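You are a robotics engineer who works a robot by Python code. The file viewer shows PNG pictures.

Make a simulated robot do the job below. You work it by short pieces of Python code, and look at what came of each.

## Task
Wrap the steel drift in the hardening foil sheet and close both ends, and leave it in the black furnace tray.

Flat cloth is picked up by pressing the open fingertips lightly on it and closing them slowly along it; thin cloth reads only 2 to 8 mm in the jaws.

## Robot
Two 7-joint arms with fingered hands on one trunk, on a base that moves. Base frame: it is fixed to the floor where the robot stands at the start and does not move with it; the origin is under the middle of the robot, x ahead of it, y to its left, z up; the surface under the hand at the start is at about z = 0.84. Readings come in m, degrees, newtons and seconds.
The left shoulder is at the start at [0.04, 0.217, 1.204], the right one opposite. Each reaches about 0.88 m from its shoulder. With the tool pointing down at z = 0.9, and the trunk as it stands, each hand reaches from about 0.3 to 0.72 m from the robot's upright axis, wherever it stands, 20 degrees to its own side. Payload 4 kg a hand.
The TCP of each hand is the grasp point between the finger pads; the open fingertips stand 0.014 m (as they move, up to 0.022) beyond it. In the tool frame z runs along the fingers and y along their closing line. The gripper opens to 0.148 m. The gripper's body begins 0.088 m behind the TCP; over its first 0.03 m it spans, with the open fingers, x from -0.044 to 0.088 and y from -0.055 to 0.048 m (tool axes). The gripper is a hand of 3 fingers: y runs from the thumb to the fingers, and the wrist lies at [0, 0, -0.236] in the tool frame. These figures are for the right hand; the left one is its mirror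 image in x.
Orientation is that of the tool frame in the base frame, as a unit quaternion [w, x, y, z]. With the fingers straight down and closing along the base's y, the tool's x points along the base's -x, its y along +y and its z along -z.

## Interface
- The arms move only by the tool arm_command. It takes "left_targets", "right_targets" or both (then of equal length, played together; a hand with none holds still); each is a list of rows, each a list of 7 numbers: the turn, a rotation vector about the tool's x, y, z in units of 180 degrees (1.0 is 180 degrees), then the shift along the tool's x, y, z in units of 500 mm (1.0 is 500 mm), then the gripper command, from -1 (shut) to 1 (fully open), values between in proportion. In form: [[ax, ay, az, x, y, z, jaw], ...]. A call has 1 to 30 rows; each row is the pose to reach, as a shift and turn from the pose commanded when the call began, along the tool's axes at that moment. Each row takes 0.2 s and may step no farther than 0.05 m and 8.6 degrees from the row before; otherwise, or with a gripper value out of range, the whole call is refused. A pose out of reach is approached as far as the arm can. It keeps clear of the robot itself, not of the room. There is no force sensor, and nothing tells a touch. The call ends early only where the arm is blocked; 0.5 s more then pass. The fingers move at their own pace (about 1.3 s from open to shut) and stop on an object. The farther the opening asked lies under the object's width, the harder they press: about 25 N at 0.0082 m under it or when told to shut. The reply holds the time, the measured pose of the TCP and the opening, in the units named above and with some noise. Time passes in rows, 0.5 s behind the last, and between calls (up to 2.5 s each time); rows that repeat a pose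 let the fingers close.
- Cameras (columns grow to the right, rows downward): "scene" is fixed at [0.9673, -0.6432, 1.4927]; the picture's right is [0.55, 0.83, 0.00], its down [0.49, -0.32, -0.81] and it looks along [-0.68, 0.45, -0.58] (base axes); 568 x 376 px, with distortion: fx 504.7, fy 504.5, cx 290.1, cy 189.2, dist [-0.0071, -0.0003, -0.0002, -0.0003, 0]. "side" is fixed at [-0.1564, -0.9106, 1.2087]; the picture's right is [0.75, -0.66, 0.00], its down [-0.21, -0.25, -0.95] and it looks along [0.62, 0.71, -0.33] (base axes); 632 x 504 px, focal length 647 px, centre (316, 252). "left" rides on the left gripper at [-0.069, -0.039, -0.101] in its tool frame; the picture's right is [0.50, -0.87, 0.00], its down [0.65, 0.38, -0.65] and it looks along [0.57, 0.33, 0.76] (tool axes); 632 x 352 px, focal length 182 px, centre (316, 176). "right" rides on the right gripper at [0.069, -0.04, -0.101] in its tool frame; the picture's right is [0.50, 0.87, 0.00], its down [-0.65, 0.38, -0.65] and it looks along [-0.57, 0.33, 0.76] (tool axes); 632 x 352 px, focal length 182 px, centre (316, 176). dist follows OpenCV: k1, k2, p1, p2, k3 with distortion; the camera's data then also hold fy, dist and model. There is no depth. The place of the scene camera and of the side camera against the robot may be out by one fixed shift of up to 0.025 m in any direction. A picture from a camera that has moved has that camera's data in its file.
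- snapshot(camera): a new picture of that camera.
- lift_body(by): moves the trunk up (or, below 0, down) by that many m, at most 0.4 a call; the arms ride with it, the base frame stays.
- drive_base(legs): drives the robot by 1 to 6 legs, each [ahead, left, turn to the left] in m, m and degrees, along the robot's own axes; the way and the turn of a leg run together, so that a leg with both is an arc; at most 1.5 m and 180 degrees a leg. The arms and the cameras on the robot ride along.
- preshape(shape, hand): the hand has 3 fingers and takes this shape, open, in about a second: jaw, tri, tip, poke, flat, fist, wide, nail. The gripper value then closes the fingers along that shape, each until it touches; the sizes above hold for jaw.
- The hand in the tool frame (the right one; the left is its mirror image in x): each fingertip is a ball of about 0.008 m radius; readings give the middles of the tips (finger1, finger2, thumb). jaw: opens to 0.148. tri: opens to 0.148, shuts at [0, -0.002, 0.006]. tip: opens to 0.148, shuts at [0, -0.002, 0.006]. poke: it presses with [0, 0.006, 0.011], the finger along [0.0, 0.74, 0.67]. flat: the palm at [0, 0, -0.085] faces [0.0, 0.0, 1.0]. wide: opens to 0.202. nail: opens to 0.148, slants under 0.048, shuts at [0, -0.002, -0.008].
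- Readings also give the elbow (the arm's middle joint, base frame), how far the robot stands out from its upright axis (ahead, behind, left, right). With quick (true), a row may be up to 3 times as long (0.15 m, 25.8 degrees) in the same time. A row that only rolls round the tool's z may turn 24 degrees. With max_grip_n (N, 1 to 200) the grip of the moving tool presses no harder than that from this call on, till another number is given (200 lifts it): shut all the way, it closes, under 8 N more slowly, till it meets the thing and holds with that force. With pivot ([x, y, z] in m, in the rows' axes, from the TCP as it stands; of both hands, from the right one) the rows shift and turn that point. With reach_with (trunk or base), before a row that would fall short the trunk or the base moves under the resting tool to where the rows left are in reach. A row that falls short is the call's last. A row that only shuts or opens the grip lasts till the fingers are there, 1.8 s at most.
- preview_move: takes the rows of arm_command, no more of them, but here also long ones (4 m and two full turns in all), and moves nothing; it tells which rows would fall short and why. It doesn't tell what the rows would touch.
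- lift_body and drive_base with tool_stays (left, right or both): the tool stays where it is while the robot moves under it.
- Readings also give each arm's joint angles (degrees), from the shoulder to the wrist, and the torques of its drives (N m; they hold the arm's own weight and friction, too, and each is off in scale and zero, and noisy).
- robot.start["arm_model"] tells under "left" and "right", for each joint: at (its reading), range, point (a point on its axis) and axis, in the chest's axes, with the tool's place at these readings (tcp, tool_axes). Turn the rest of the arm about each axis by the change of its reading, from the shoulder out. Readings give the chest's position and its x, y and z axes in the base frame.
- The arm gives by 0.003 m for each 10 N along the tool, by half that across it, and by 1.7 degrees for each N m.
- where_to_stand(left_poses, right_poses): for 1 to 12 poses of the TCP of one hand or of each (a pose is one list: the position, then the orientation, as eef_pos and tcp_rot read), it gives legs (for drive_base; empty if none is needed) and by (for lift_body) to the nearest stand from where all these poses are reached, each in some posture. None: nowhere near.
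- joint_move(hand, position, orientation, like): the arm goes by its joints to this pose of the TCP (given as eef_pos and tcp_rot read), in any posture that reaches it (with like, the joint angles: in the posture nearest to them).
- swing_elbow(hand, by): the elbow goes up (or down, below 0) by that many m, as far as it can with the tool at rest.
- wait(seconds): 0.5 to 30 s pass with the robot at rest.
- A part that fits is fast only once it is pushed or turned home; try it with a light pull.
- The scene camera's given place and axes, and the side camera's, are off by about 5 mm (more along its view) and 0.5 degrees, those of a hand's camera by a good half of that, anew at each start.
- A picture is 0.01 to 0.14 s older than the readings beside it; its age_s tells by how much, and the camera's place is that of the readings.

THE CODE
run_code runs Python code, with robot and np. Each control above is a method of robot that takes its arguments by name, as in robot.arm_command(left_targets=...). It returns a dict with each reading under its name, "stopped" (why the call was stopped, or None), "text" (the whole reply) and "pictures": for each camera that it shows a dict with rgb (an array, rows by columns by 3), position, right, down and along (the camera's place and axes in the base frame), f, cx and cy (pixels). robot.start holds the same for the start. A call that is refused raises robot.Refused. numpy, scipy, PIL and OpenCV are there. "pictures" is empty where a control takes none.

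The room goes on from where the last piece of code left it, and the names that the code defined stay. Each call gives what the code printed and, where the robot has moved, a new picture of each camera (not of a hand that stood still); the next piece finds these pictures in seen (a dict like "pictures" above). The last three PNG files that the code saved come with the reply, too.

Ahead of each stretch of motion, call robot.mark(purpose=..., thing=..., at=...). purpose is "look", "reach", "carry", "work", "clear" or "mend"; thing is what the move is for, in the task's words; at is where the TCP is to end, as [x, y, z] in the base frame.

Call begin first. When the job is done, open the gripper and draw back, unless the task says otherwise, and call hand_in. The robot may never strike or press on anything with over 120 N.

Request:
begin()

```text
The code runs in /workdir/runs/start0.
time_s: 0.0
left_eef_pos: [0.4969, -0.0161, 1.1717]
left_tcp_rot: [0.0, 0.001, 1.0, 0.001]
left_opening: 0.1481
left_shape: jaw
left_fingertips: [[-0.0708, 0.042, 0.0059], [0.0709, 0.041, 0.0058], [-0.0001, -0.0822, 0.0055]]
left_joint angles: [115.6, 7.2, -91.9, 75.7, -106.8, 120.3, -61.4]
left_joint torques: [13.18, 2.61, 6.86, -1.23, -0.07, -0.09, -0.22]
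left_elbow: [0.3722, 0.2331, 1.3629]
right_eef_pos: [0.4091, -0.3559, 1.1366]
right_tcp_rot: [0.0, 0.001, 1.0, 0.001]
right_opening: 0.1479
right_shape: jaw
right_fingertips: [[0.0709, 0.0408, 0.006], [-0.0708, 0.0409, 0.0057], [-0.0002, -0.0817, 0.0062]]
right_joint angles: [-17.5, 142.7, 10.6, 109.8, -65.0, 75.6, 91.3]
right_joint torques: [8.59, 7.24, 4.22, -3.25, -0.05, 0.03, 0.13]
right_elbow: [0.1573, -0.4325, 1.4777]
trunk travel left (down, up): [-0.375, 0.131]
robot x, y, heading: [0.0031, 0.003, 0.0]
stands out: [0.592, 0.276, 0.294, 0.512]
chest position: [0.0043, -0.0021, 1.2042]
chest axes: [[1.0, 0.0, -0.0042], [0.0, 1.0, 0.0015], [0.0042, -0.0015, 1.0]]
at 0 s; pictures: scene, right, left, side
```

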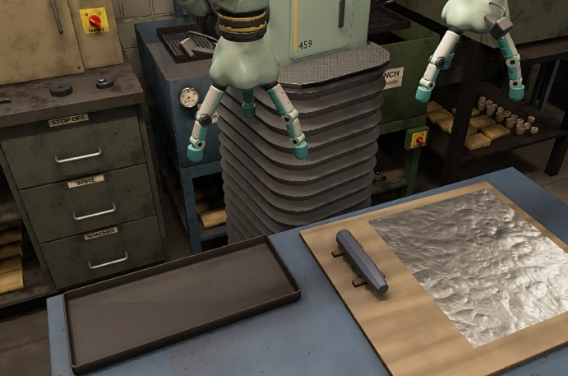

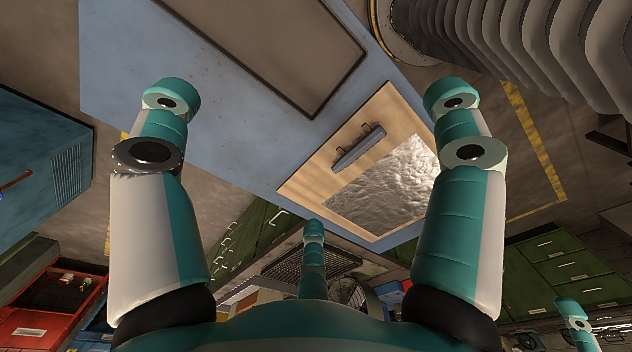

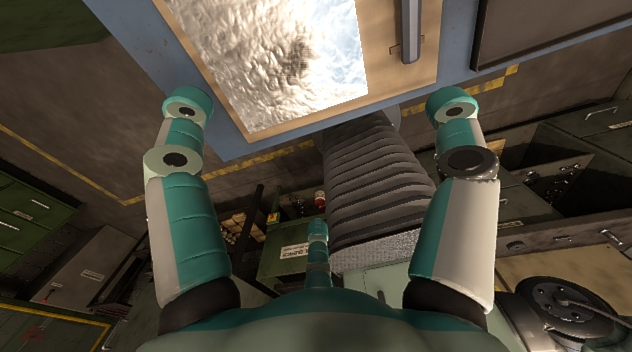

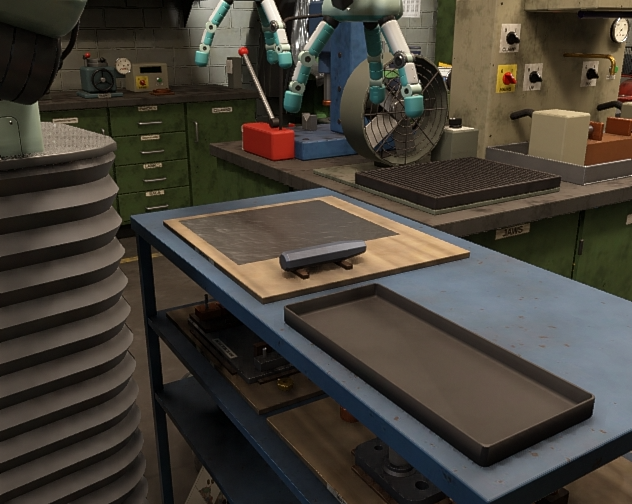

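```python
import numpy as np, cv2, os
from PIL import Image
print(robot.start.keys())
print(os.getcwd(), os.listdir('.'))
P=robot.start['pictures']
for k,v in P.items():
    print(k,{a:(b if a!='rgb' else b.shape) for a,b in v.items()})
def up(img,box,s,name):
    x0,y0,x1,y1=box
    c=img[y0:y1,x0:x1]
    c=cv2.resize(c,None,fx=s,fy=s,interpolation=cv2.INTER_CUBIC)
    Image.fromarray(c).save(name)
up(P['scene']['rgb'],(280,160,568,376),4,'a.png')
up(P['side']['rgb'],(140,170,500,330),4,'b.png')
up(P['left']['rgb'],(120,0,520,170),3,'c.png')
print(robot.start['arm_model'])
print(robot.start['text'])
```

```text
dict_keys(['stopped', 'text', 'time_s', 'left_eef_pos', 'left_tcp_rot', 'left_opening', 'left_shape', 'left_fingertips', 'left_joint angles', 'left_joint torques', 'left_elbow', 'right_eef_pos', 'right_tcp_rot', 'right_opening', 'right_shape', 'right_fingertips', 'right_joint angles', 'right_joint torques', 'right_elbow', 'trunk travel left (down, up)', 'robot x, y, heading', 'stands out', 'chest position', 'chest axes', 'pictures', 'arm_model'])
/workdir/runs/start0 ['now.json', '.link', '.new', '.mark', '.shown', 'printed.txt', 'pics']
scene {'position': array([ 0.9673, -0.6432,  1.4927]), 'right': array([0.5513, 0.8343, 0.    ]), 'down': array([ 0.4865, -0.3215, -0.8124]), 'along': array([-0.6778,  0.4479, -0.5831]), 'f': 504.7, 'cx': 290.1, 'cy': 189.2, 'fy': 504.5, 'dist': array([-0.0071, -0.0003, -0.0002, -0.0003,  0.    ]), 'model': 'radial', 'age_s': 0.029, 'rgb': (376, 568, 3)}
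right {'position': array([ 0.3416, -0.3951,  1.2365]), 'right': array([-0.5001,  0.8659,  0.0038]), 'down': array([0.6554, 0.3756, 0.6552]), 'along': array([ 0.566 ,  0.3302, -0.7554]), 'f': 182.1, 'cx': 316.0, 'cy': 176.0, 'age_s': 0.04, 'rgb': (352, 632, 3)}
left {'position': array([ 0.5656, -0.0564,  1.2725]), 'right': array([-5.006e-01, -8.657e-01, -3.000e-04]), 'down': array([-0.6549,  0.3784,  0.6542]), 'along': array([-0.5662,  0.3277, -0.7564]), 'f': 182.1, 'cx': 316.0, 'cy': 176.0, 'age_s': 0.026, 'rgb': (352, 632, 3)}
side {'position': array([-0.1564, -0.9106,  1.2087]), 'right': array([ 0.7536, -0.6573,  0.    ]), 'down': array([-0.2146, -0.246 , -0.9452]), 'along': array([ 0.6213,  0.7123, -0.3265]), 'f': 647.1, 'cx': 316.0, 'cy': 252.0, 'age_s': 0.048, 'rgb': (504, 632, 3)}
{'left': {'at': [115.61, 7.18, -91.9, 75.69, -106.82, 120.26, -61.38], 'range': [[-66.0, 170.0], [-23.0, 147.0], [-147.0, 147.0], [2.0, 144.0], [-164.0, 164.0], [-164.0, 164.0], [-172.0, 172.0]], 'point': [[0.035, 0.1482, 0.0008], [0.035, 0.2183, 0.0007], [0.1328, 0.2321, 0.048], [0.3649, 0.2344, 0.1594], [0.4205, 0.1628, 0.1835], [0.4854, -0.0128, 0.2085], [0.4858, -0.0129, 0.1535]], 'axis': [[0.0, -1.0, 0.0015], [-0.4361, 0.0013, 0.8999], [-0.8929, -0.1256, -0.4324], [0.4321, 0.0316, -0.9013], [-0.3436, 0.9298, -0.1322], [0.411, 0.7612, 0.5017], [-0.0075, 0.0021, 1.0]], 'slides': [False, False, False, False, False, False, False], 'tcp': [0.4872, -0.0133, -0.0272], 'tool_axes': [[-1.0, -0.0001, -0.0075], [-0.0001, 1.0, -0.0021], [0.0075, -0.0021, -1.0]]}, 'right': {'at': [-17.46, 142.73, 10.64, 109.82, -65.01, 75.56, 91.25], 'range': [[-66.0, 170.0], [-23.0, 147.0], [-147.0, 147.0], [2.0, 144.0], [-164.0, 164.0], [-164.0, 164.0], [-172.0, 172.0]], 'point': [[0.035, -0.1446, 0.0012], [0.035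, -0.2148, 0.0013], [0.0608, -0.281, 0.0847], [0.1502, -0.4311, 0.2737], [0.241, -0.4163, 0.255], [0.3986, -0.3515, 0.1735], [0.399, -0.3516, 0.1185]], 'axis': [[0.0, -1.0, 0.0015], [-0.9552, 0.0004, 0.296], [0.2356, -0.6044, 0.761], [-0.0001, 0.783, 0.622], [0.8344, 0.3429, -0.4315], [-0.0153, 0.8652, -0.5012], [0.0072, -0.001, -1.0]], 'slides': [False, False, False, False, False, False, False], 'tcp': [0.4003, -0.3517, -0.0622], 'tool_axes': [[-1.0, 0.0, -0.0072], [0.0, 1.0, -0.001], [0.0072, -0.001, -1.0]]}}
time_s: 0.0
left_eef_pos: [0.4969, -0.0161, 1.1717]
left_tcp_rot: [0.0, 0.001, 1.0, 0.001]
left_opening: 0.1481
left_shape: jaw
left_fingertips: [[-0.0708, 0.042, 0.0059], [0.0709, 0.041, 0.0058], [-0.0001, -0.0822, 0.0055]]
left_joint angles: [115.6, 7.2, -91.9, 75.7, -106.8, 120.3, -61.4]
left_joint torques: [13.18, 2.61, 6.86, -1.23, -0.07, -0.09, -0.22]
left_elbow: [0.3722, 0.2331, 1.3629]
right_eef_pos: [0.4091, -0.3559, 1.1366]
right_tcp_rot: [0.0, 0.001, 1.0, 0.001]
right_opening: 0.1479
right_shape: jaw
right_fingertips: [[0.0709, 0.0408, 0.006], [-0.0708, 0.0409, 0.0057], [-0.0002, -0.0817, 0.0062]]
right_joint angles: [-17.5, 142.7, 10.6, 109.8, -65.0, 75.6, 91.3]
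right_joint torques: [8.59, 7.24, 4.22, -3.25, -0.05, 0.03, 0.13]
right_elbow: [0.1573, -0.4325, 1.4777]
trunk travel left (down, up): [-0.375, 0.131]
robot x, y, heading: [0.0031, 0.003, 0.0]
stands out: [0.592, 0.276, 0.294, 0.512]
chest position: [0.0043, -0.0021, 1.2042]
chest axes: [[1.0, 0.0, -0.0042], [0.0, 1.0, 0.0015], [0.0042, -0.0015, 1.0]]
at 0 s; pictures: a.png, b.png, c.png
```

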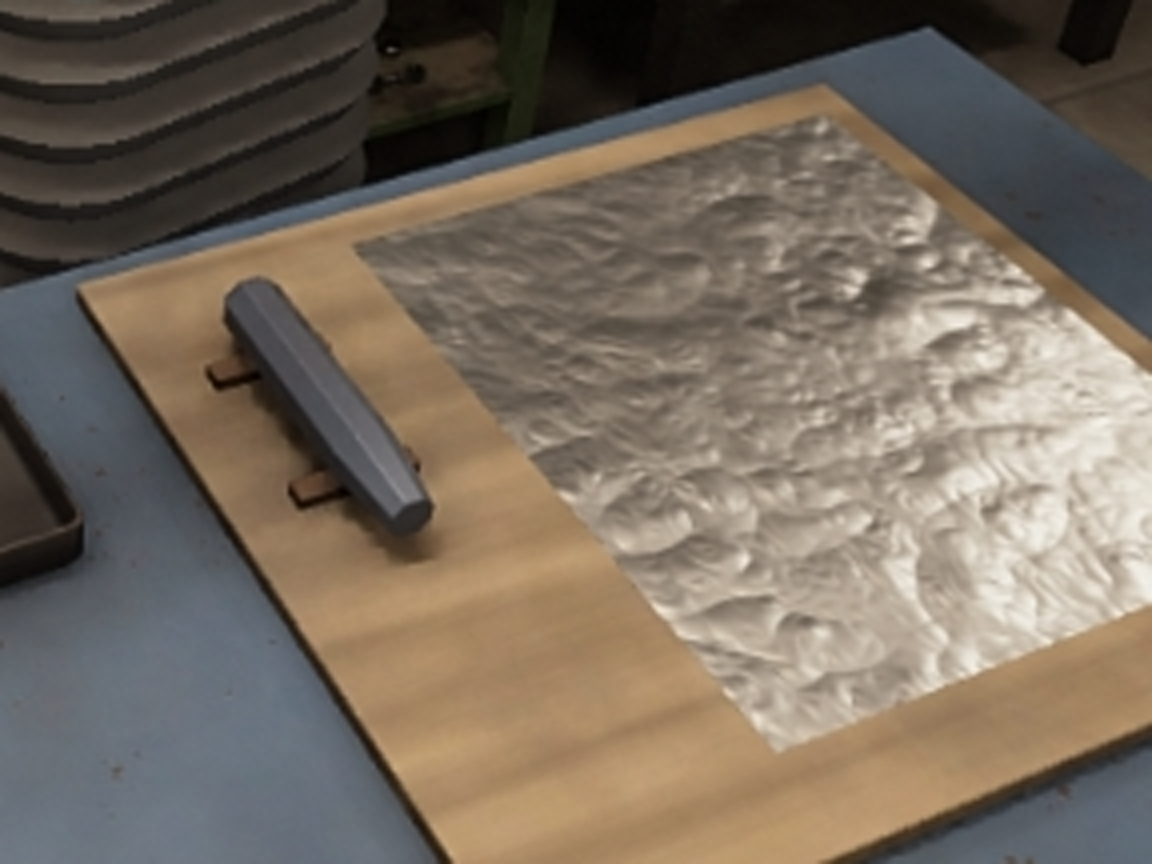

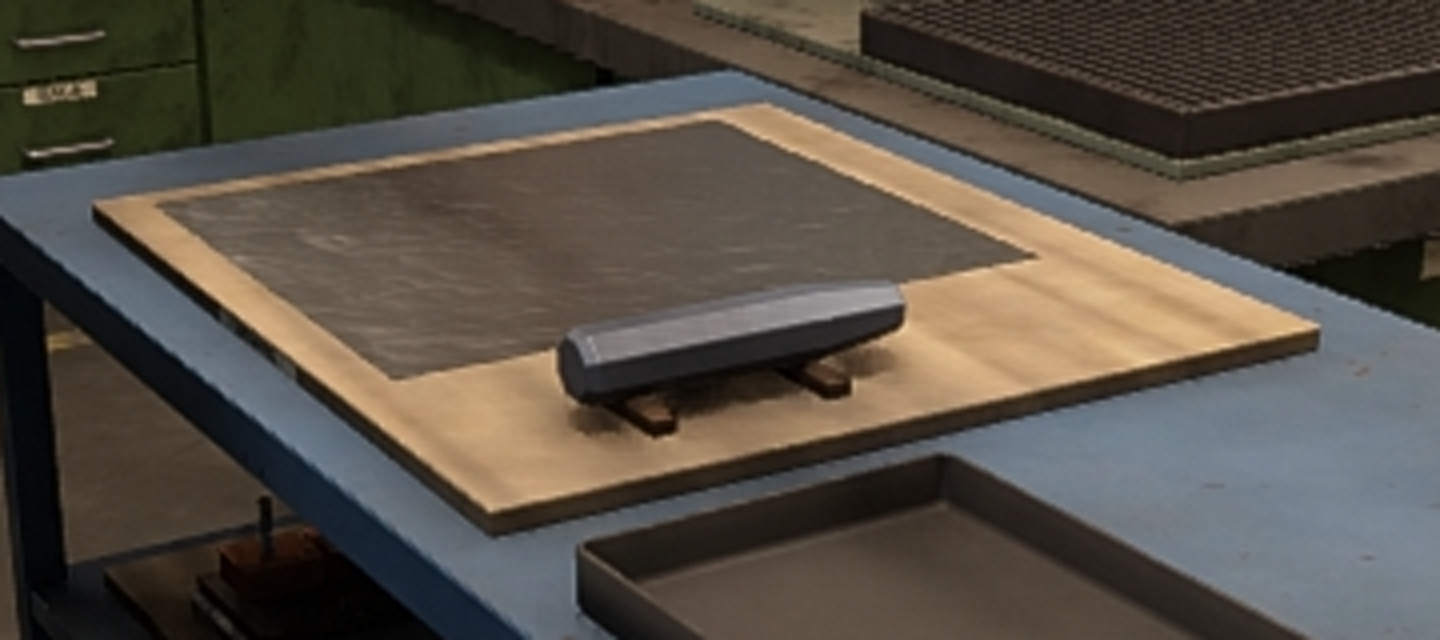

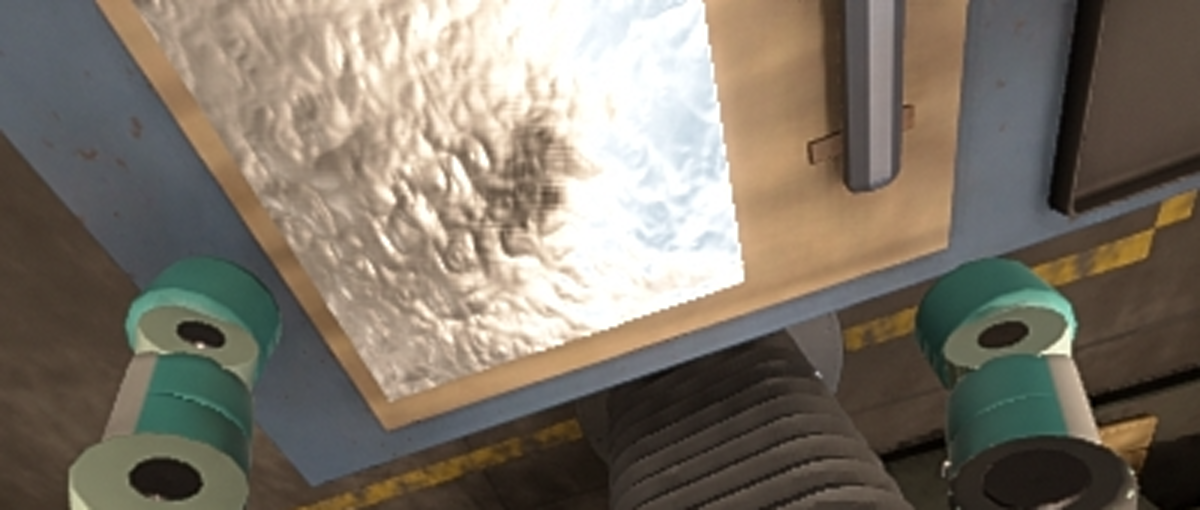

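```python
def avg(cam,n=6):
    ps=[robot.snapshot(camera=cam)['pictures'][cam] for i in range(n)]
    p=dict(ps[-1]); p['rgb']=np.mean([q['rgb'].astype(float) for q in ps],0).round().astype(np.uint8)
    return p
def ray(p,u,v):
    x=(u-p['cx'])/p['f']; y=(v-p['cy'])/p.get('fy',p['f'])
    if 'dist' in p:
        K=np.array([[p['f'],0,p['cx']],[0,p['fy'],p['cy']],[0,0,1]])
        x,y=cv2.undistortPoints(np.array([[[u,v]]],float),K,np.array(p['dist'],float)).ravel()
    d=np.array(p['along'])+x*np.array(p['right'])+y*np.array(p['down'])
    return np.array(p['position'],float),d/np.linalg.norm(d)
def onz(p,u,v,z):
    o,d=ray(p,u,v); return o+d*(z-o[2])/d[2]
def tri(obs):
    A=np.zeros((3,3));b=np.zeros(3);rs=[]
    for p,u,v in obs:
        o,d=ray(p,u,v);M=np.eye(3)-np.outer(d,d);A+=M;b+=M@o;rs.append((o,M))
    X=np.linalg.solve(A,b)
    return X.round(4),[round(float(np.linalg.norm(M@(X-o))),4) for o,M in rs]
def proj(p,X):
    X=np.array(X,float)-p['position']
    z=X@p['along'];x=X@p['right']/z;y=X@p['down']/z
    if 'dist' in p:
        k=p['dist'];r2=x*x+y*y;s=1+k[0]*r2+k[1]*r2*r2
        x,y=x*s+2*k[2]*x*y+k[3]*(r2+2*x*x),y*s+k[2]*(r2+2*y*y)+2*k[3]*x*y
    return np.array([p['cx']+p['f']*x,p['cy']+p.get('fy',p['f'])*y])
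def grid(img,box,s,name,step=10,pts=()):
    x0,y0,x1,y1=box
    c=cv2.resize(img[y0:y1,x0:x1],None,fx=s,fy=s,interpolation=cv2.INTER_CUBIC).copy()
    for x in range((x0//step+1)*step,x1,step):
        X=int((x-x0+.5)*s); cv2.line(c,(X,0),(X,8),(255,255,0),1); cv2.putText(c,str(x),(X-12,20),0,0.35,(255,255,0),1)
    for y in range((y0//step+1)*step,y1,step):
        Y=int((y-y0+.5)*s); cv2.line(c,(0,Y),(8,Y),(255,255,0),1); cv2.putText(c,str(y),(10,Y+4),0,0.35,(255,255,0),1)
    for q in pts:
        cv2.drawMarker(c,(int((q[0]-x0+.5)*s),int((q[1]-y0+.5)*s)),(255,0,0),cv2.MARKER_CROSS,10,1)
    Image.fromarray(c).save(name)
A0={k:avg(k) for k in ['scene','side','left','right']}
grid(A0['right']['rgb'],(260,60,460,260),6,'a.png')
grid(A0['left']['rgb'],(220,0,500,170),5,'b.png')
grid(A0['scene']['rgb'],(30,160,568,376),2.6.__int__()+0,'c.png',20)
sc=lambda x,y:(A0['scene'],280+(x+.5)/4-.5,160+(y+.5)/4-.5)
sd=lambda x,y:(A0['side'],140+(x+.5)/4-.5,170+(y+.5)/4-.5)
lf=lambda x,y:(A0['left'],120+(x+.5)/3-.5,(y+.5)/3-.5)
print('foil NR',tri([sc(354,245),sd(393,379),lf(745,281)]))
print('foil NL',tri([sc(828,115),sd(155,205),lf(389,401)]))
print('foil FR',tri([sc(779,753),sd(1041,257)]))
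print('board NR',tri([sc(78,289),sd(493,515),lf(948,246)]))
print('board NL',tri([sc(826,85),sd(93,203),lf(388,430)]))
```

```text
foil NR (array([ 0.3987, -0.0868,  0.8502]), [0.0061, 0.0046, 0.0065])
foil NL (array([0.4557, 0.2085, 0.8463]), [0.0048, 0.0022, 0.0041])
foil FR (array([ 0.7197, -0.1431,  0.8468]), [0.0014, 0.0014])
board NR (array([ 0.349 , -0.2196,  0.8484]), [0.006, 0.0048, 0.006])
board NL (array([0.4346, 0.2315, 0.8455]), [0.0052, 0.0023, 0.0053])
at 0 s; pictures: a.png, b.png, c.png
```

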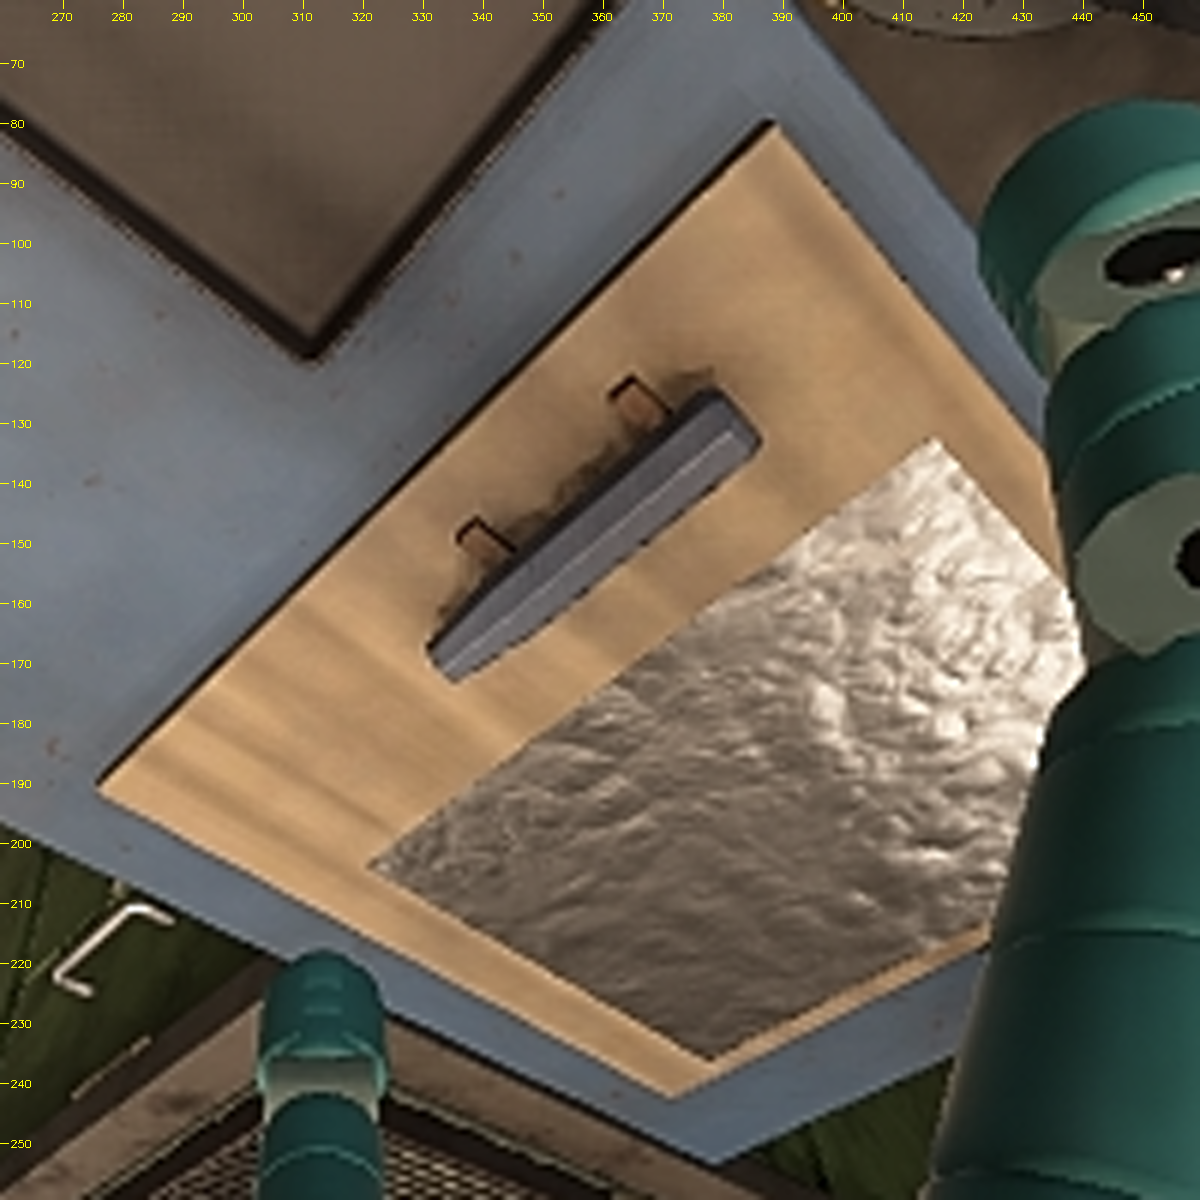

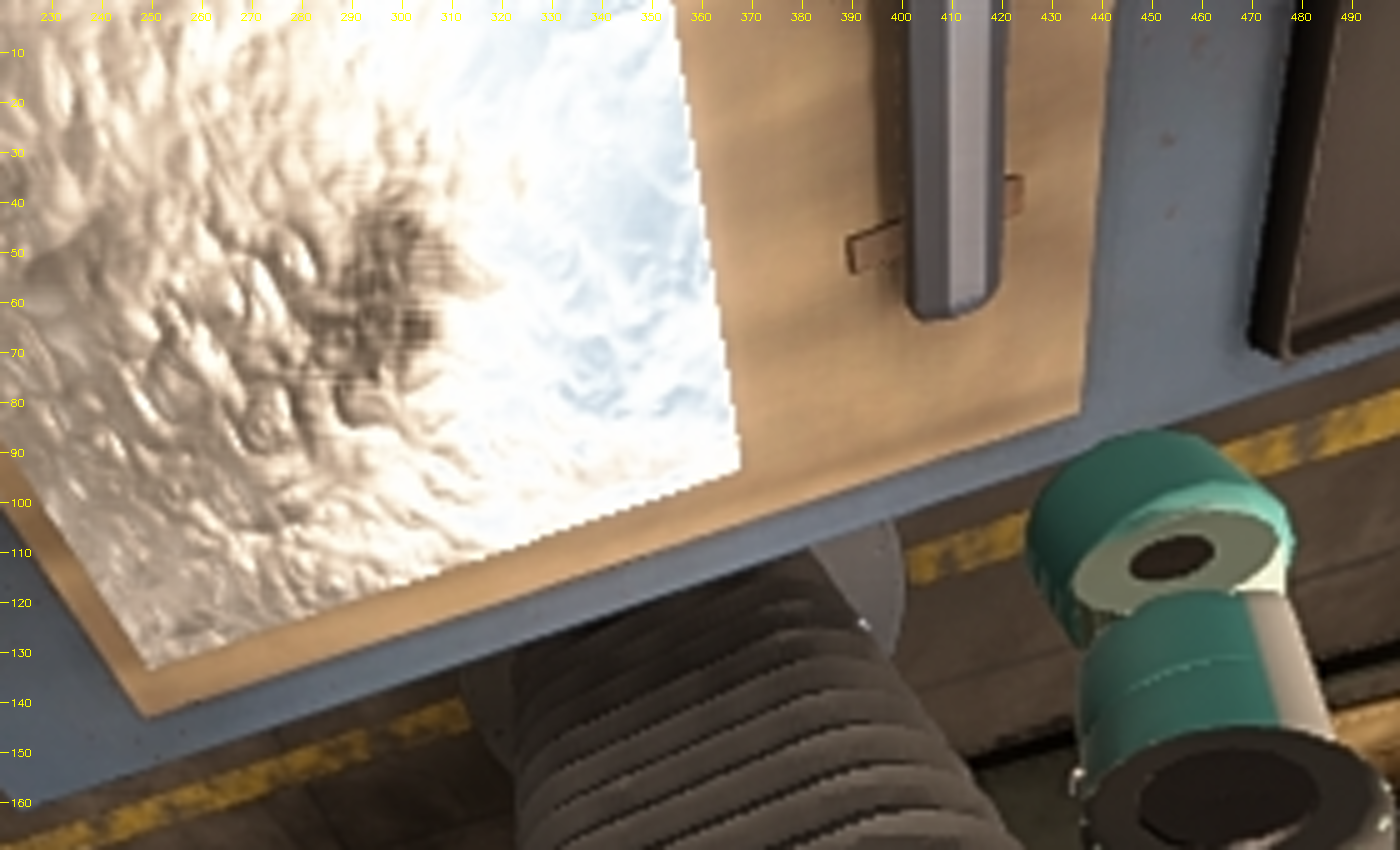

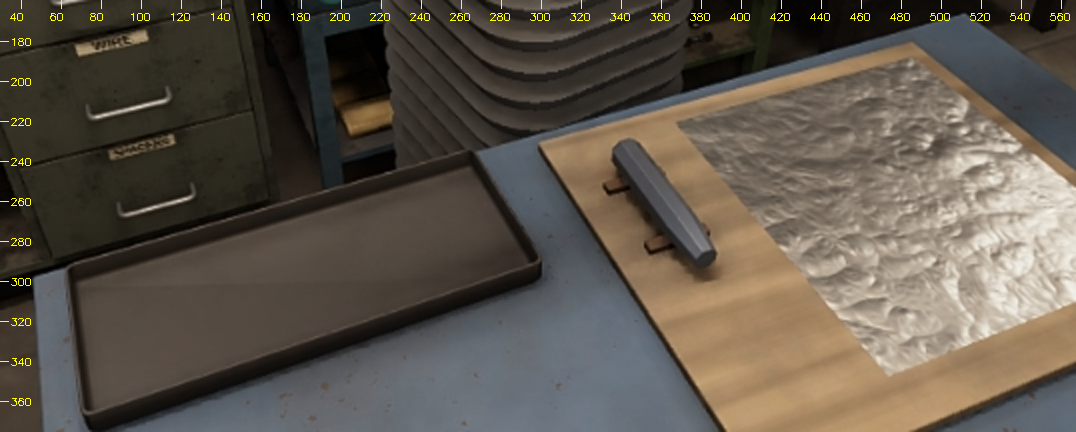

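```python
from scipy.spatial.transform import Rotation as Rot
def q2R(q): return Rot.from_quat([q[1],q[2],q[3],q[0]]).as_matrix()
def R2q(R):
    x,y,z,w=Rot.from_matrix(R).as_quat(); return [w,x,y,z]
def tips(r,h):
    R=q2R(r[h+'_tcp_rot']);return np.array(r[h+'_eef_pos'])+np.array(r[h+'_fingertips'])@R.T
T=np.vstack([tips(robot.start,'left'),tips(robot.start,'right')])
print(T)
grid(A0['scene']['rgb'],(170,20,550,180),4,'a.png',10,[proj(A0['scene'],t) for t in T])
grid(A0['side']['rgb'],(180,0,440,130),6,'b.png',10,[proj(A0['side'],t) for t in T])
grid(A0['side']['rgb'],(260,220,620,480),4,'c.png',10)
```

```text
[[ 0.56778387  0.02577003  1.16588387]
 [ 0.42608215  0.02505324  1.16598215]
 [ 0.49683561 -0.09828887  1.16603561]
 [ 0.33828175 -0.31494636  1.13068175]
 [ 0.47998167 -0.31513036  1.13098167]
 [ 0.40913661 -0.43758767  1.13023661]]
at 0 s; pictures: a.png, b.png, c.png
```

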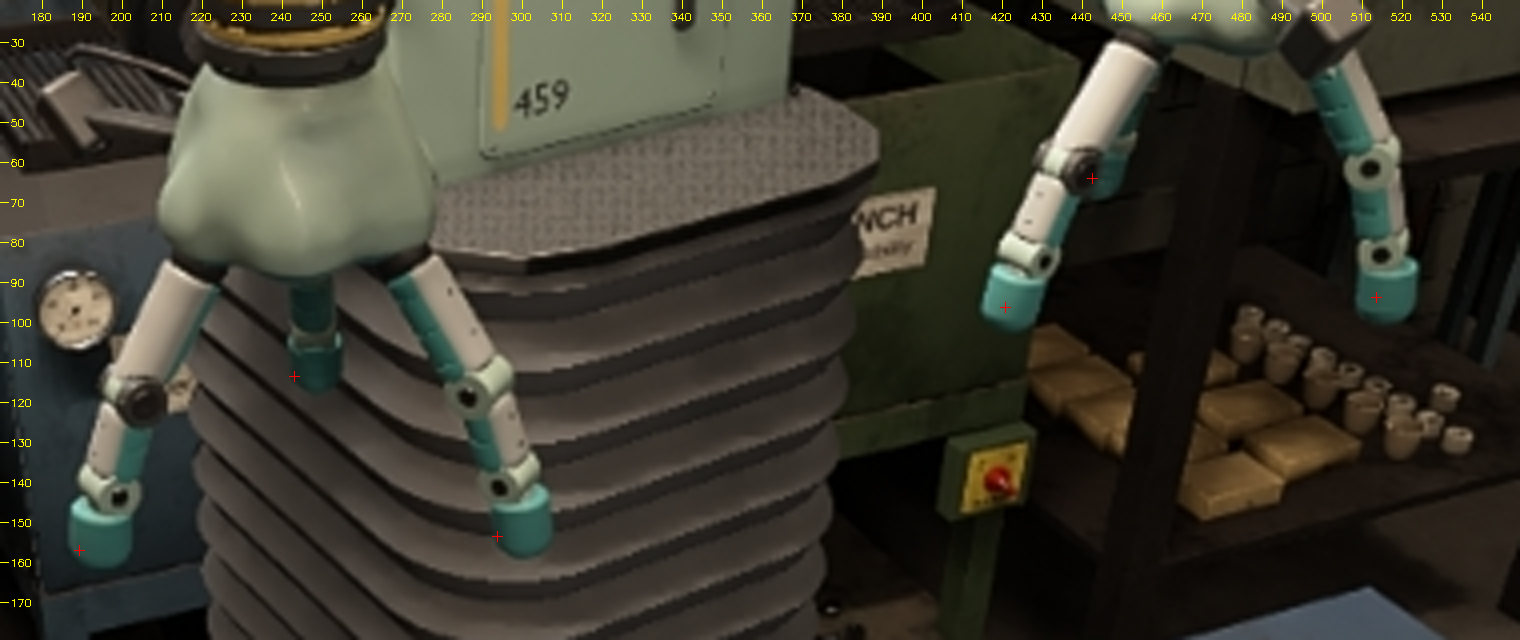

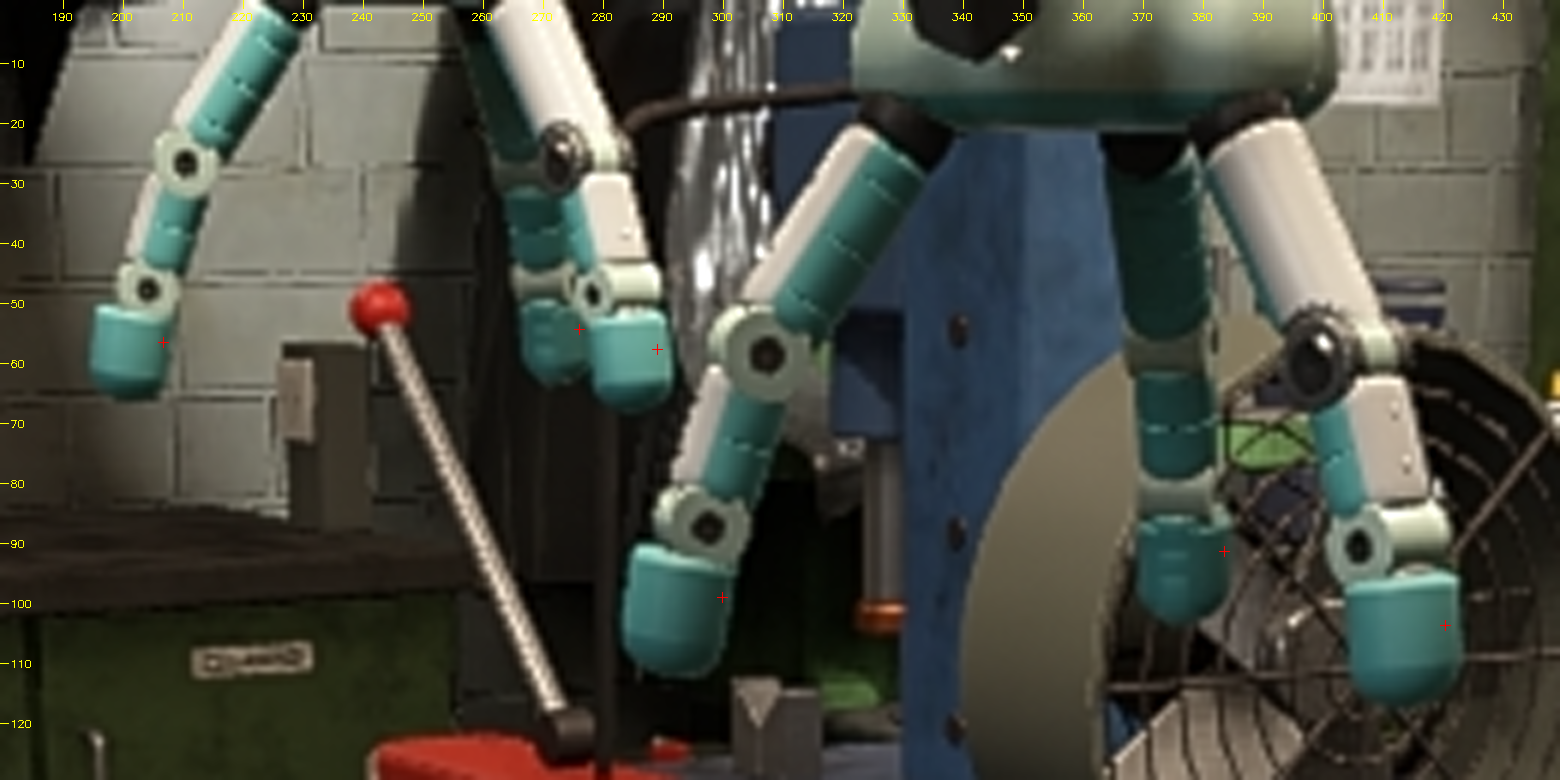

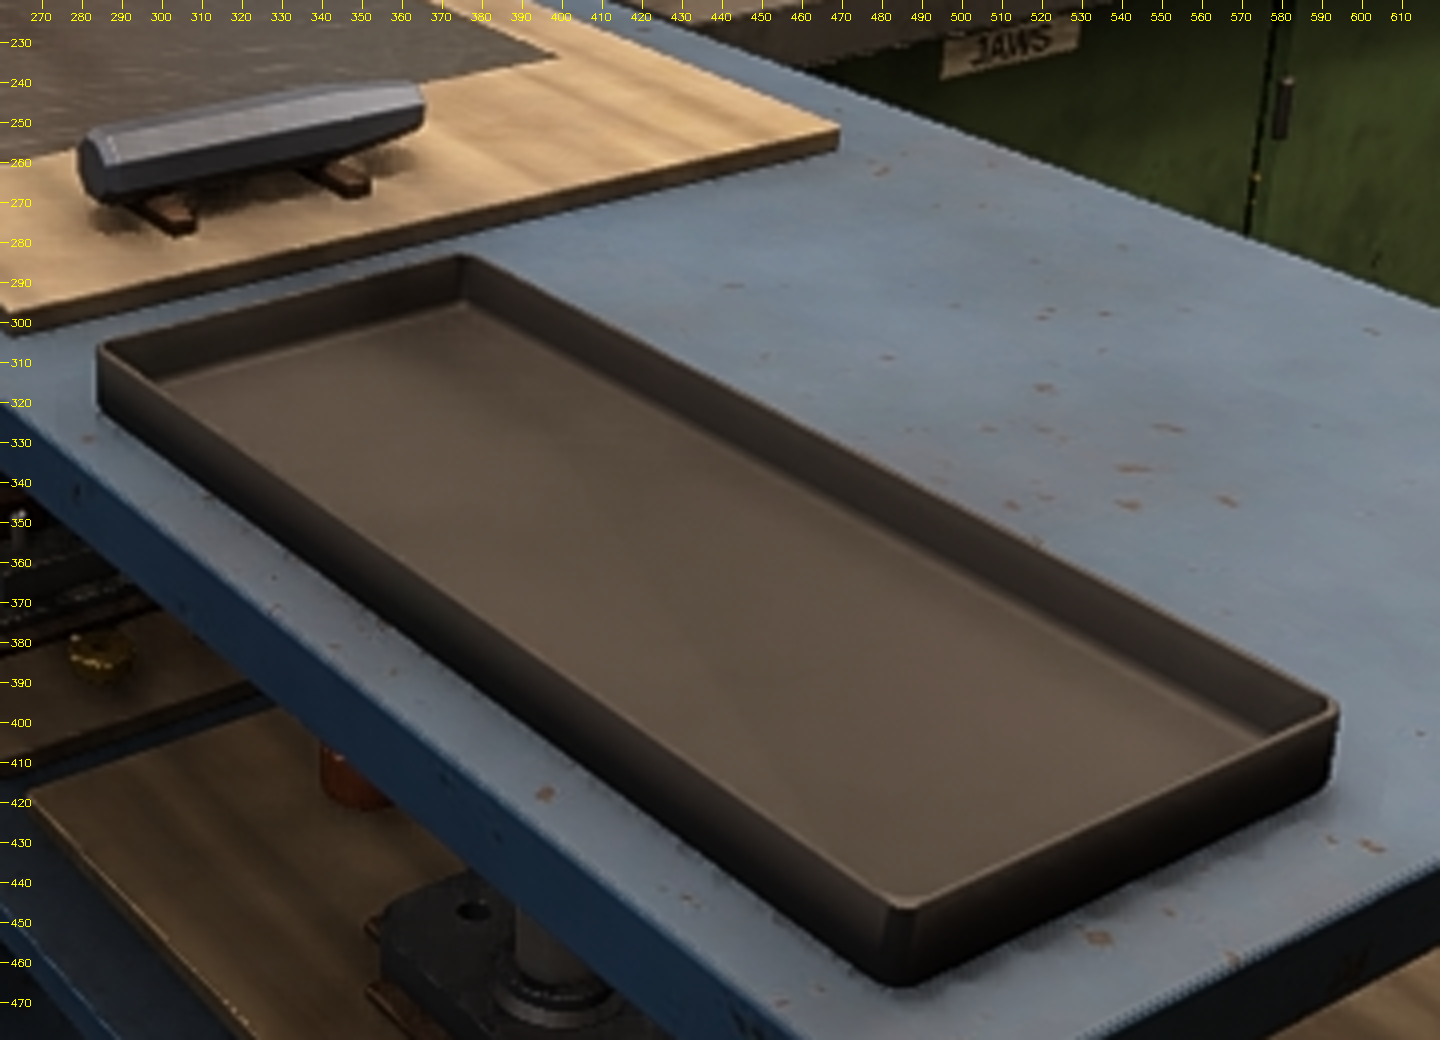

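```python
from scipy.optimize import least_squares
def px(x0,y0,s): return lambda x,y:(x0+(x+.5)/s-.5,y0+(y+.5)/s-.5)
fs=px(280,160,4); fd=px(140,170,4); fl=px(220,0,5); fr=px(260,60,6); fs2=px(170,20,4); fd2=px(180,0,6); fd3=px(260,220,4); fs3=px(30,160,2)
OBS={
 'fNR':dict(scene=fs(354,245),side=fd(393,379),left=fl(741,468),right=fr(935,437)),
 'fNL':dict(scene=fs(828,115),side=fd(155,205),left=fl(150,670)),
 'fFR':dict(scene=fs(779,753),side=fd(1041,257),right=fr(368,866)),
 'fFL':dict(side=fd(720,120),right=fr(712,1060)),
 'bNR':dict(scene=fs(78,289),side=fd(493,515),left=fl(1081,411),right=fr(777,126)),
 'bNL':dict(scene=fs(826,85),side=fd(93,203),left=fl(148,718)),
 'bFR':dict(side=fd(1320,328),right=fr(98,790)),
 'bFL':dict(side=fd(762,103),right=fr(677,1100)),
 'tFL':dict(scene=fs3(541,265),side=fd3(466,255),right=fr(311,360)),
 'tNL':dict(scene=fs3(472,152),side=fd3(99,346),left=fl(1285,360)),
 'tNR':dict(scene=fs3(67,268),side=fd3(903,908)),
 'tFR':dict(scene=fs3(86,415),side=fd3(1337,708)),
}
TO=[('scene',0,fs2(1386,296)),('scene',2,fs2(1011,303)),('scene',3,fs2(315,367)),('scene',4,fs2(523,531)),('scene',5,fs2(100,538)),
    ('side',0,fd2(558,350)),('side',1,fd2(127,364)),('side',2,fd2(632,374)),('side',3,fd2(673,632)),('side',4,fd2(1180,585)),('side',5,fd2(1404,656))]
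names=list(OBS); cams=['scene','side','left','right']
def adj(p,v):
    q=dict(p);R=Rot.from_rotvec(v[3:6]).as_matrix()
    q['position']=p['position']+v[:3]
    for k in ['right','down','along']: q[k]=R@p[k]
    return q
X0=np.array([tri([(A0[c],*uv) for c,uv in OBS[n].items()])[0] for n in names])
def res(x):
    C={c:adj(A0[c],x[6*i:6*i+6]) for i,c in enumerate(cams)}
    X=x[24:].reshape(-1,3);r=[]
    for n,Xi in zip(names,X):
        for c,uv in OBS[n].items(): r+=list((proj(C[c],Xi)-uv)/(0.5 if n[0]!='t' else 1.))
    for c,i,uv in TO: r+=list((proj(C[c],T[i])-uv)/1.2)
    for i,c in enumerate(cams):
        r+=list(x[6*i:6*i+3]/(0.015 if i<2 else .003))+list(x[6*i+3:6*i+6]/np.radians(.5 if i<2 else .3))
    r+=list((x[0:3]-x[6:9])/0.008)
    r+=list((X[:8,2]-X[:8,2].mean())/0.0005)+list((X[8:,2]-X[8:,2].mean())/0.0005)
    return np.array(r)
s=least_squares(res,np.r_[np.zeros(24),X0.ravel()])
print(s.cost,np.abs(s.fun).max())
CAL={c:s.x[6*i:6*i+6] for i,c in enumerate(cams)}
for c in cams: print(c,CAL[c][:3].round(4),np.degrees(CAL[c][3:]).round(2))
PT=dict(zip(names,s.x[24:].reshape(-1,3)))
for n in names: print(n,PT[n].round(4))
C0={c:adj(A0[c],CAL[c]) for c in cams}
for a,b in [('fNR','fNL'),('fNR','fFR'),('fFR','fFL'),('fNL','fFL'),('bNR','bNL'),('bNR','bFR'),('tNR','tNL'),('tNR','tFR')]:
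    d=PT[b]-PT[a];print(a,b,np.linalg.norm(d).round(4),np.degrees(np.arctan2(d[1],d[0])).round(1))
print('drift near',tri([(C0['scene'],*fs(246,300)),(C0['side'],*fd(570,370)),(C0['right'],*fr(738,412)),(C0['left'],*fl(955,305))]))
print('drift far',tri([(C0['scene'],*fs(410,517)),(C0['side'],*fd(900,305)),(C0['right'],*fr(440,668))]))
```

```text
17.956464247506716 1.4768751886383789
scene [ 0.0042 -0.0083  0.004 ] [-0.05 -0.13  0.22]
side [ 0.004  -0.0073  0.0069] [ 0.02  0.07 -0.04]
left [0.    0.001 0.   ] [0.05 0.02 0.11]
right [ 0.003   0.003  -0.0024] [ 0.09  0.15 -0.09]
fNR [ 0.4015 -0.0908  0.8519]
fNL [0.458  0.2011 0.8516]
fFR [ 0.7236 -0.1527  0.8517]
fFL [0.7816 0.1407 0.8515]
bNR [ 0.3516 -0.2241  0.851 ]
bNL [0.4371 0.2239 0.8514]
bFR [ 0.7402 -0.2984  0.8515]
bFL [0.8281 0.1553 0.8515]
tFL [ 0.4904 -0.3162  0.8635]
tNL [ 0.3382 -0.2912  0.8636]
tNR [ 0.281  -0.6499  0.8637]
tFR [ 0.4334 -0.6731  0.8636]
fNR fNL 0.2973 79.0
fNR fFR 0.328 -10.9
fFR fFL 0.299 78.8
fNL fFL 0.3292 -10.6
bNR bNL 0.456 79.2
bNR bFR 0.3956 -10.8
tNR tNL 0.3633 80.9
tNR tFR 0.1542 -8.6
drift near (array([ 0.4253, -0.1783,  0.8747]), [0.0007, 0.0011, 0.0008, 0.0007])
drift far (array([ 0.573 , -0.2085,  0.8778]), [0.001, 0.0015, 0.0014])
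at 0 s; pictures: none, as the robot has not moved
```

```python
from scipy.spatial.transform import Slerp
from scipy.interpolate import PchipInterpolator
ang=np.radians(-10.85)
U=np.array([np.cos(ang),np.sin(ang),0]);V=np.array([-np.sin(ang),np.cos(ang),0]);Z=np.array([0,0,1.])
O=np.mean([PT[k] for k in ['fNR','fNL','fFR','fFL']],0);ZB=0.8515;O[2]=ZB
def W(u,v,h): return O+u*U+v*V+h*Z
def F(p): d=np.array(p)-O; return np.array([d@U,d@V,d[2]]).round(4)
RD=np.diag([-1.,1,-1])
def RZ(yaw,tv=0,tu=0):
    # tool down, turned by yaw (deg, from the start heading); tv: turn about V, tu: turn about U
    return Rot.from_rotvec(np.radians(tu)*U).as_matrix()@Rot.from_rotvec(np.radians(tv)*V).as_matrix()@Rot.from_euler('z',yaw,degrees=True).as_matrix()@RD
def G(r): return float(np.clip((r-0.008)*2/0.148*2-1,-1,1))
CMD={h:[np.array(robot.start[h+'_eef_pos']),q2R(robot.start[h+'_tcp_rot']),1.0] for h in ['left','right']}
LAST=robot.start
def rows(h,poses):
    p0,R0,_=CMD[h]
    return [[*map(float,Rot.from_matrix(R0.T@R).as_rotvec()/np.pi),*map(float,R0.T@(p-p0)/0.5),float(np.clip(g,-1,1))] for p,R,g in poses]
def path(h,wps,start=None):
    # wps: (pos,R,g,rows); a smooth curve through them
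    p0,R0,g0=start or CMD[h]
    t=np.r_[0,np.cumsum([w[3] for w in wps])]
    Pp=np.array([p0]+[w[0] for w in wps]);gs=[g0]+[w[2] for w in wps]
    sl=Slerp(t,Rot.from_matrix([R0]+[w[1] for w in wps]))
    f=PchipInterpolator(t,Pp) if len(t)>2 else (lambda k:Pp[0]+(Pp[1]-Pp[0])*k/t[-1])
    return [(f(k),sl(k).as_matrix(),float(np.interp(k,t,gs))) for k in range(1,int(t[-1])+1)]
def chk(h,poses):
    a=[CMD[h]]+list(poses)
    return (round(max(np.linalg.norm(y[0]-x[0]) for x,y in zip(a,a[1:])),4),round(max(np.degrees(Rot.from_matrix(x[1].T@y[1]).magnitude()) for x,y in zip(a,a[1:])),1),len(poses))
def pack(left,right):
    n=max(len(x) for x in (left,right) if x);kw={};pp={}
    for h,x in (('left',left),('right',right)):
        if x: x=list(x)+[x[-1]]*(n-len(x));pp[h]=x;kw[h+'_targets']=rows(h,x)
    return kw,pp
def prev(left=None,right=None):
    kw,pp=pack(left,right)
    print({h:chk(h,x) for h,x in pp.items()})
    print(robot.preview_move(**kw)['text'])
def rep(r,hs=('left','right')):
    for h in hs:
        e=np.array(r[h+'_eef_pos'])-CMD[h][0]
        print(h,'uvh',F(r[h+'_eef_pos']),'err',e.round(4),'rot err',np.degrees(Rot.from_matrix(q2R(r[h+'_tcp_rot'])@CMD[h][1].T).as_rotvec()).round(1),'open',r[h+'_opening'])
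        print('   tips',r[h+'_fingertips'],'\n   tips uvh',[list(map(float,F(t))) for t in tips(r,h)])
        print('   q',r[h+'_joint angles'],'tau',r[h+'_joint torques'],'elbow',r[h+'_elbow'])
def go(left=None,right=None,**k):
    global LAST
    kw,pp=pack(left,right)
    r=robot.arm_command(**kw,**k);LAST=r
    for h,x in pp.items(): CMD[h]=[np.array(x[-1][0]),x[-1][1],x[-1][2]]
    print('t',r['time_s'],'stopped',r['stopped'])
    if r['stopped']: print(r['text'])
    rep(r,list(pp))
    return r
DN=np.array([0.4253,-0.1783,0.876]);DF=np.array([0.573,-0.2085,0.876])
dd=(DF-DN)/np.linalg.norm(DF-DN);yawd=np.degrees(np.arctan2(dd[1],dd[0]));print(yawd,np.linalg.norm(DF-DN))
Rg=RZ(yawd);gc=DN+dd*0.071
pg=gc+0.0077*Rg[:,1];pg[2]=0.887
pr=path('right',[(pg+[-0.012,-0.02,0.10],Rg,G(0.055),6),(pg+[0,0,0.035],Rg,G(0.055),3),(pg,Rg,G(0.055),3)])
pl=path('left',[(W(-0.125,0.19,0.22),RZ(19.15),G(0.037),12)])
prev(pl,pr)
Rp=RZ(79.15);pp_=W(-0.015,0,0.03)
prev(None,[(pg,Rg,0),(pp_,Rp,0),(W(-0.12,-0.08,0.02),RZ(19.15),0),(W(0.05,-0.08,0.03),RZ(19.15),0),(W(0.09,-0.08,0.03),RZ(19.15),0),(W(0.13,-0.08,0.02),RZ(79.15),0)])
prev([(W(-0.12,0.08,0.02),RZ(19.15),0),(W(0.05,0.08,0.03),RZ(19.15),0),(W(0.09,0.08,0.03),RZ(19.15),0),(W(0.13,0.08,0.02),RZ(79.15),0)],None)
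```

```text
-11.555899575462497 0.15075586224090917
{'left': (np.float64(0.0225), np.float64(1.6), 12), 'right': (np.float64(0.048), np.float64(1.9), 12)}
right hand would fall short: row 8, 9, 10, 11, 12 (row 8: joint 1, 2 at its end (1 is at the shoulder); short by 0.021 m and 0.0 degrees; another posture of the arm reaches the last pose; with reach_with the robot looks for a place from which the rows are in reach)
left fingertips at the last pose, as now bent (base frame): [[0.556, 0.297, 1.066], [0.422, 0.25, 1.066], [0.529, 0.158, 1.066]]
right fingertips at the last pose, as now bent (base frame): [[0.434, -0.129, 0.882], [0.573, -0.157, 0.882], [0.479, -0.263, 0.882]]
{'right': (np.float64(0.3149), np.float64(90.7), 6)}
right hand would fall short: row 1, 2, 3, 4, 5, 6 (row 1: joint 1, 2 at its end (1 is at the shoulder); short by 0.049 m and 2.0 degrees; no clear posture reaches the last pose from here; it does with the base 0.1 m ahead and 0.0 to the left; it does with the tool turned by [-6.0, -29.0, 0.0] degrees about the base axes; with reach_with the robot looks for a place from which the rows are in reach)
right fingertips at the last pose, as now bent (base frame): [[0.649, -0.138, 0.866], [0.675, 0.001, 0.866], [0.783, -0.091, 0.866]]
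{'left': (np.float64(0.3321), np.float64(60.0), 4)}
left hand would fall short: row 3, 4 (row 3: the arm is stretched; short by 0.025 m and 0.0 degrees; no clear posture reaches the last pose from here; it does with the base 0.2 m ahead and 0.0 to the left; with reach_with the robot looks for a place from which the rows are in reach)
left fingertips at the last pose, as now bent (base frame): [[0.705, 0.157, 0.866], [0.679, 0.017, 0.866], [0.813, 0.064, 0.866]]
at 0 s; pictures: scene, side
```

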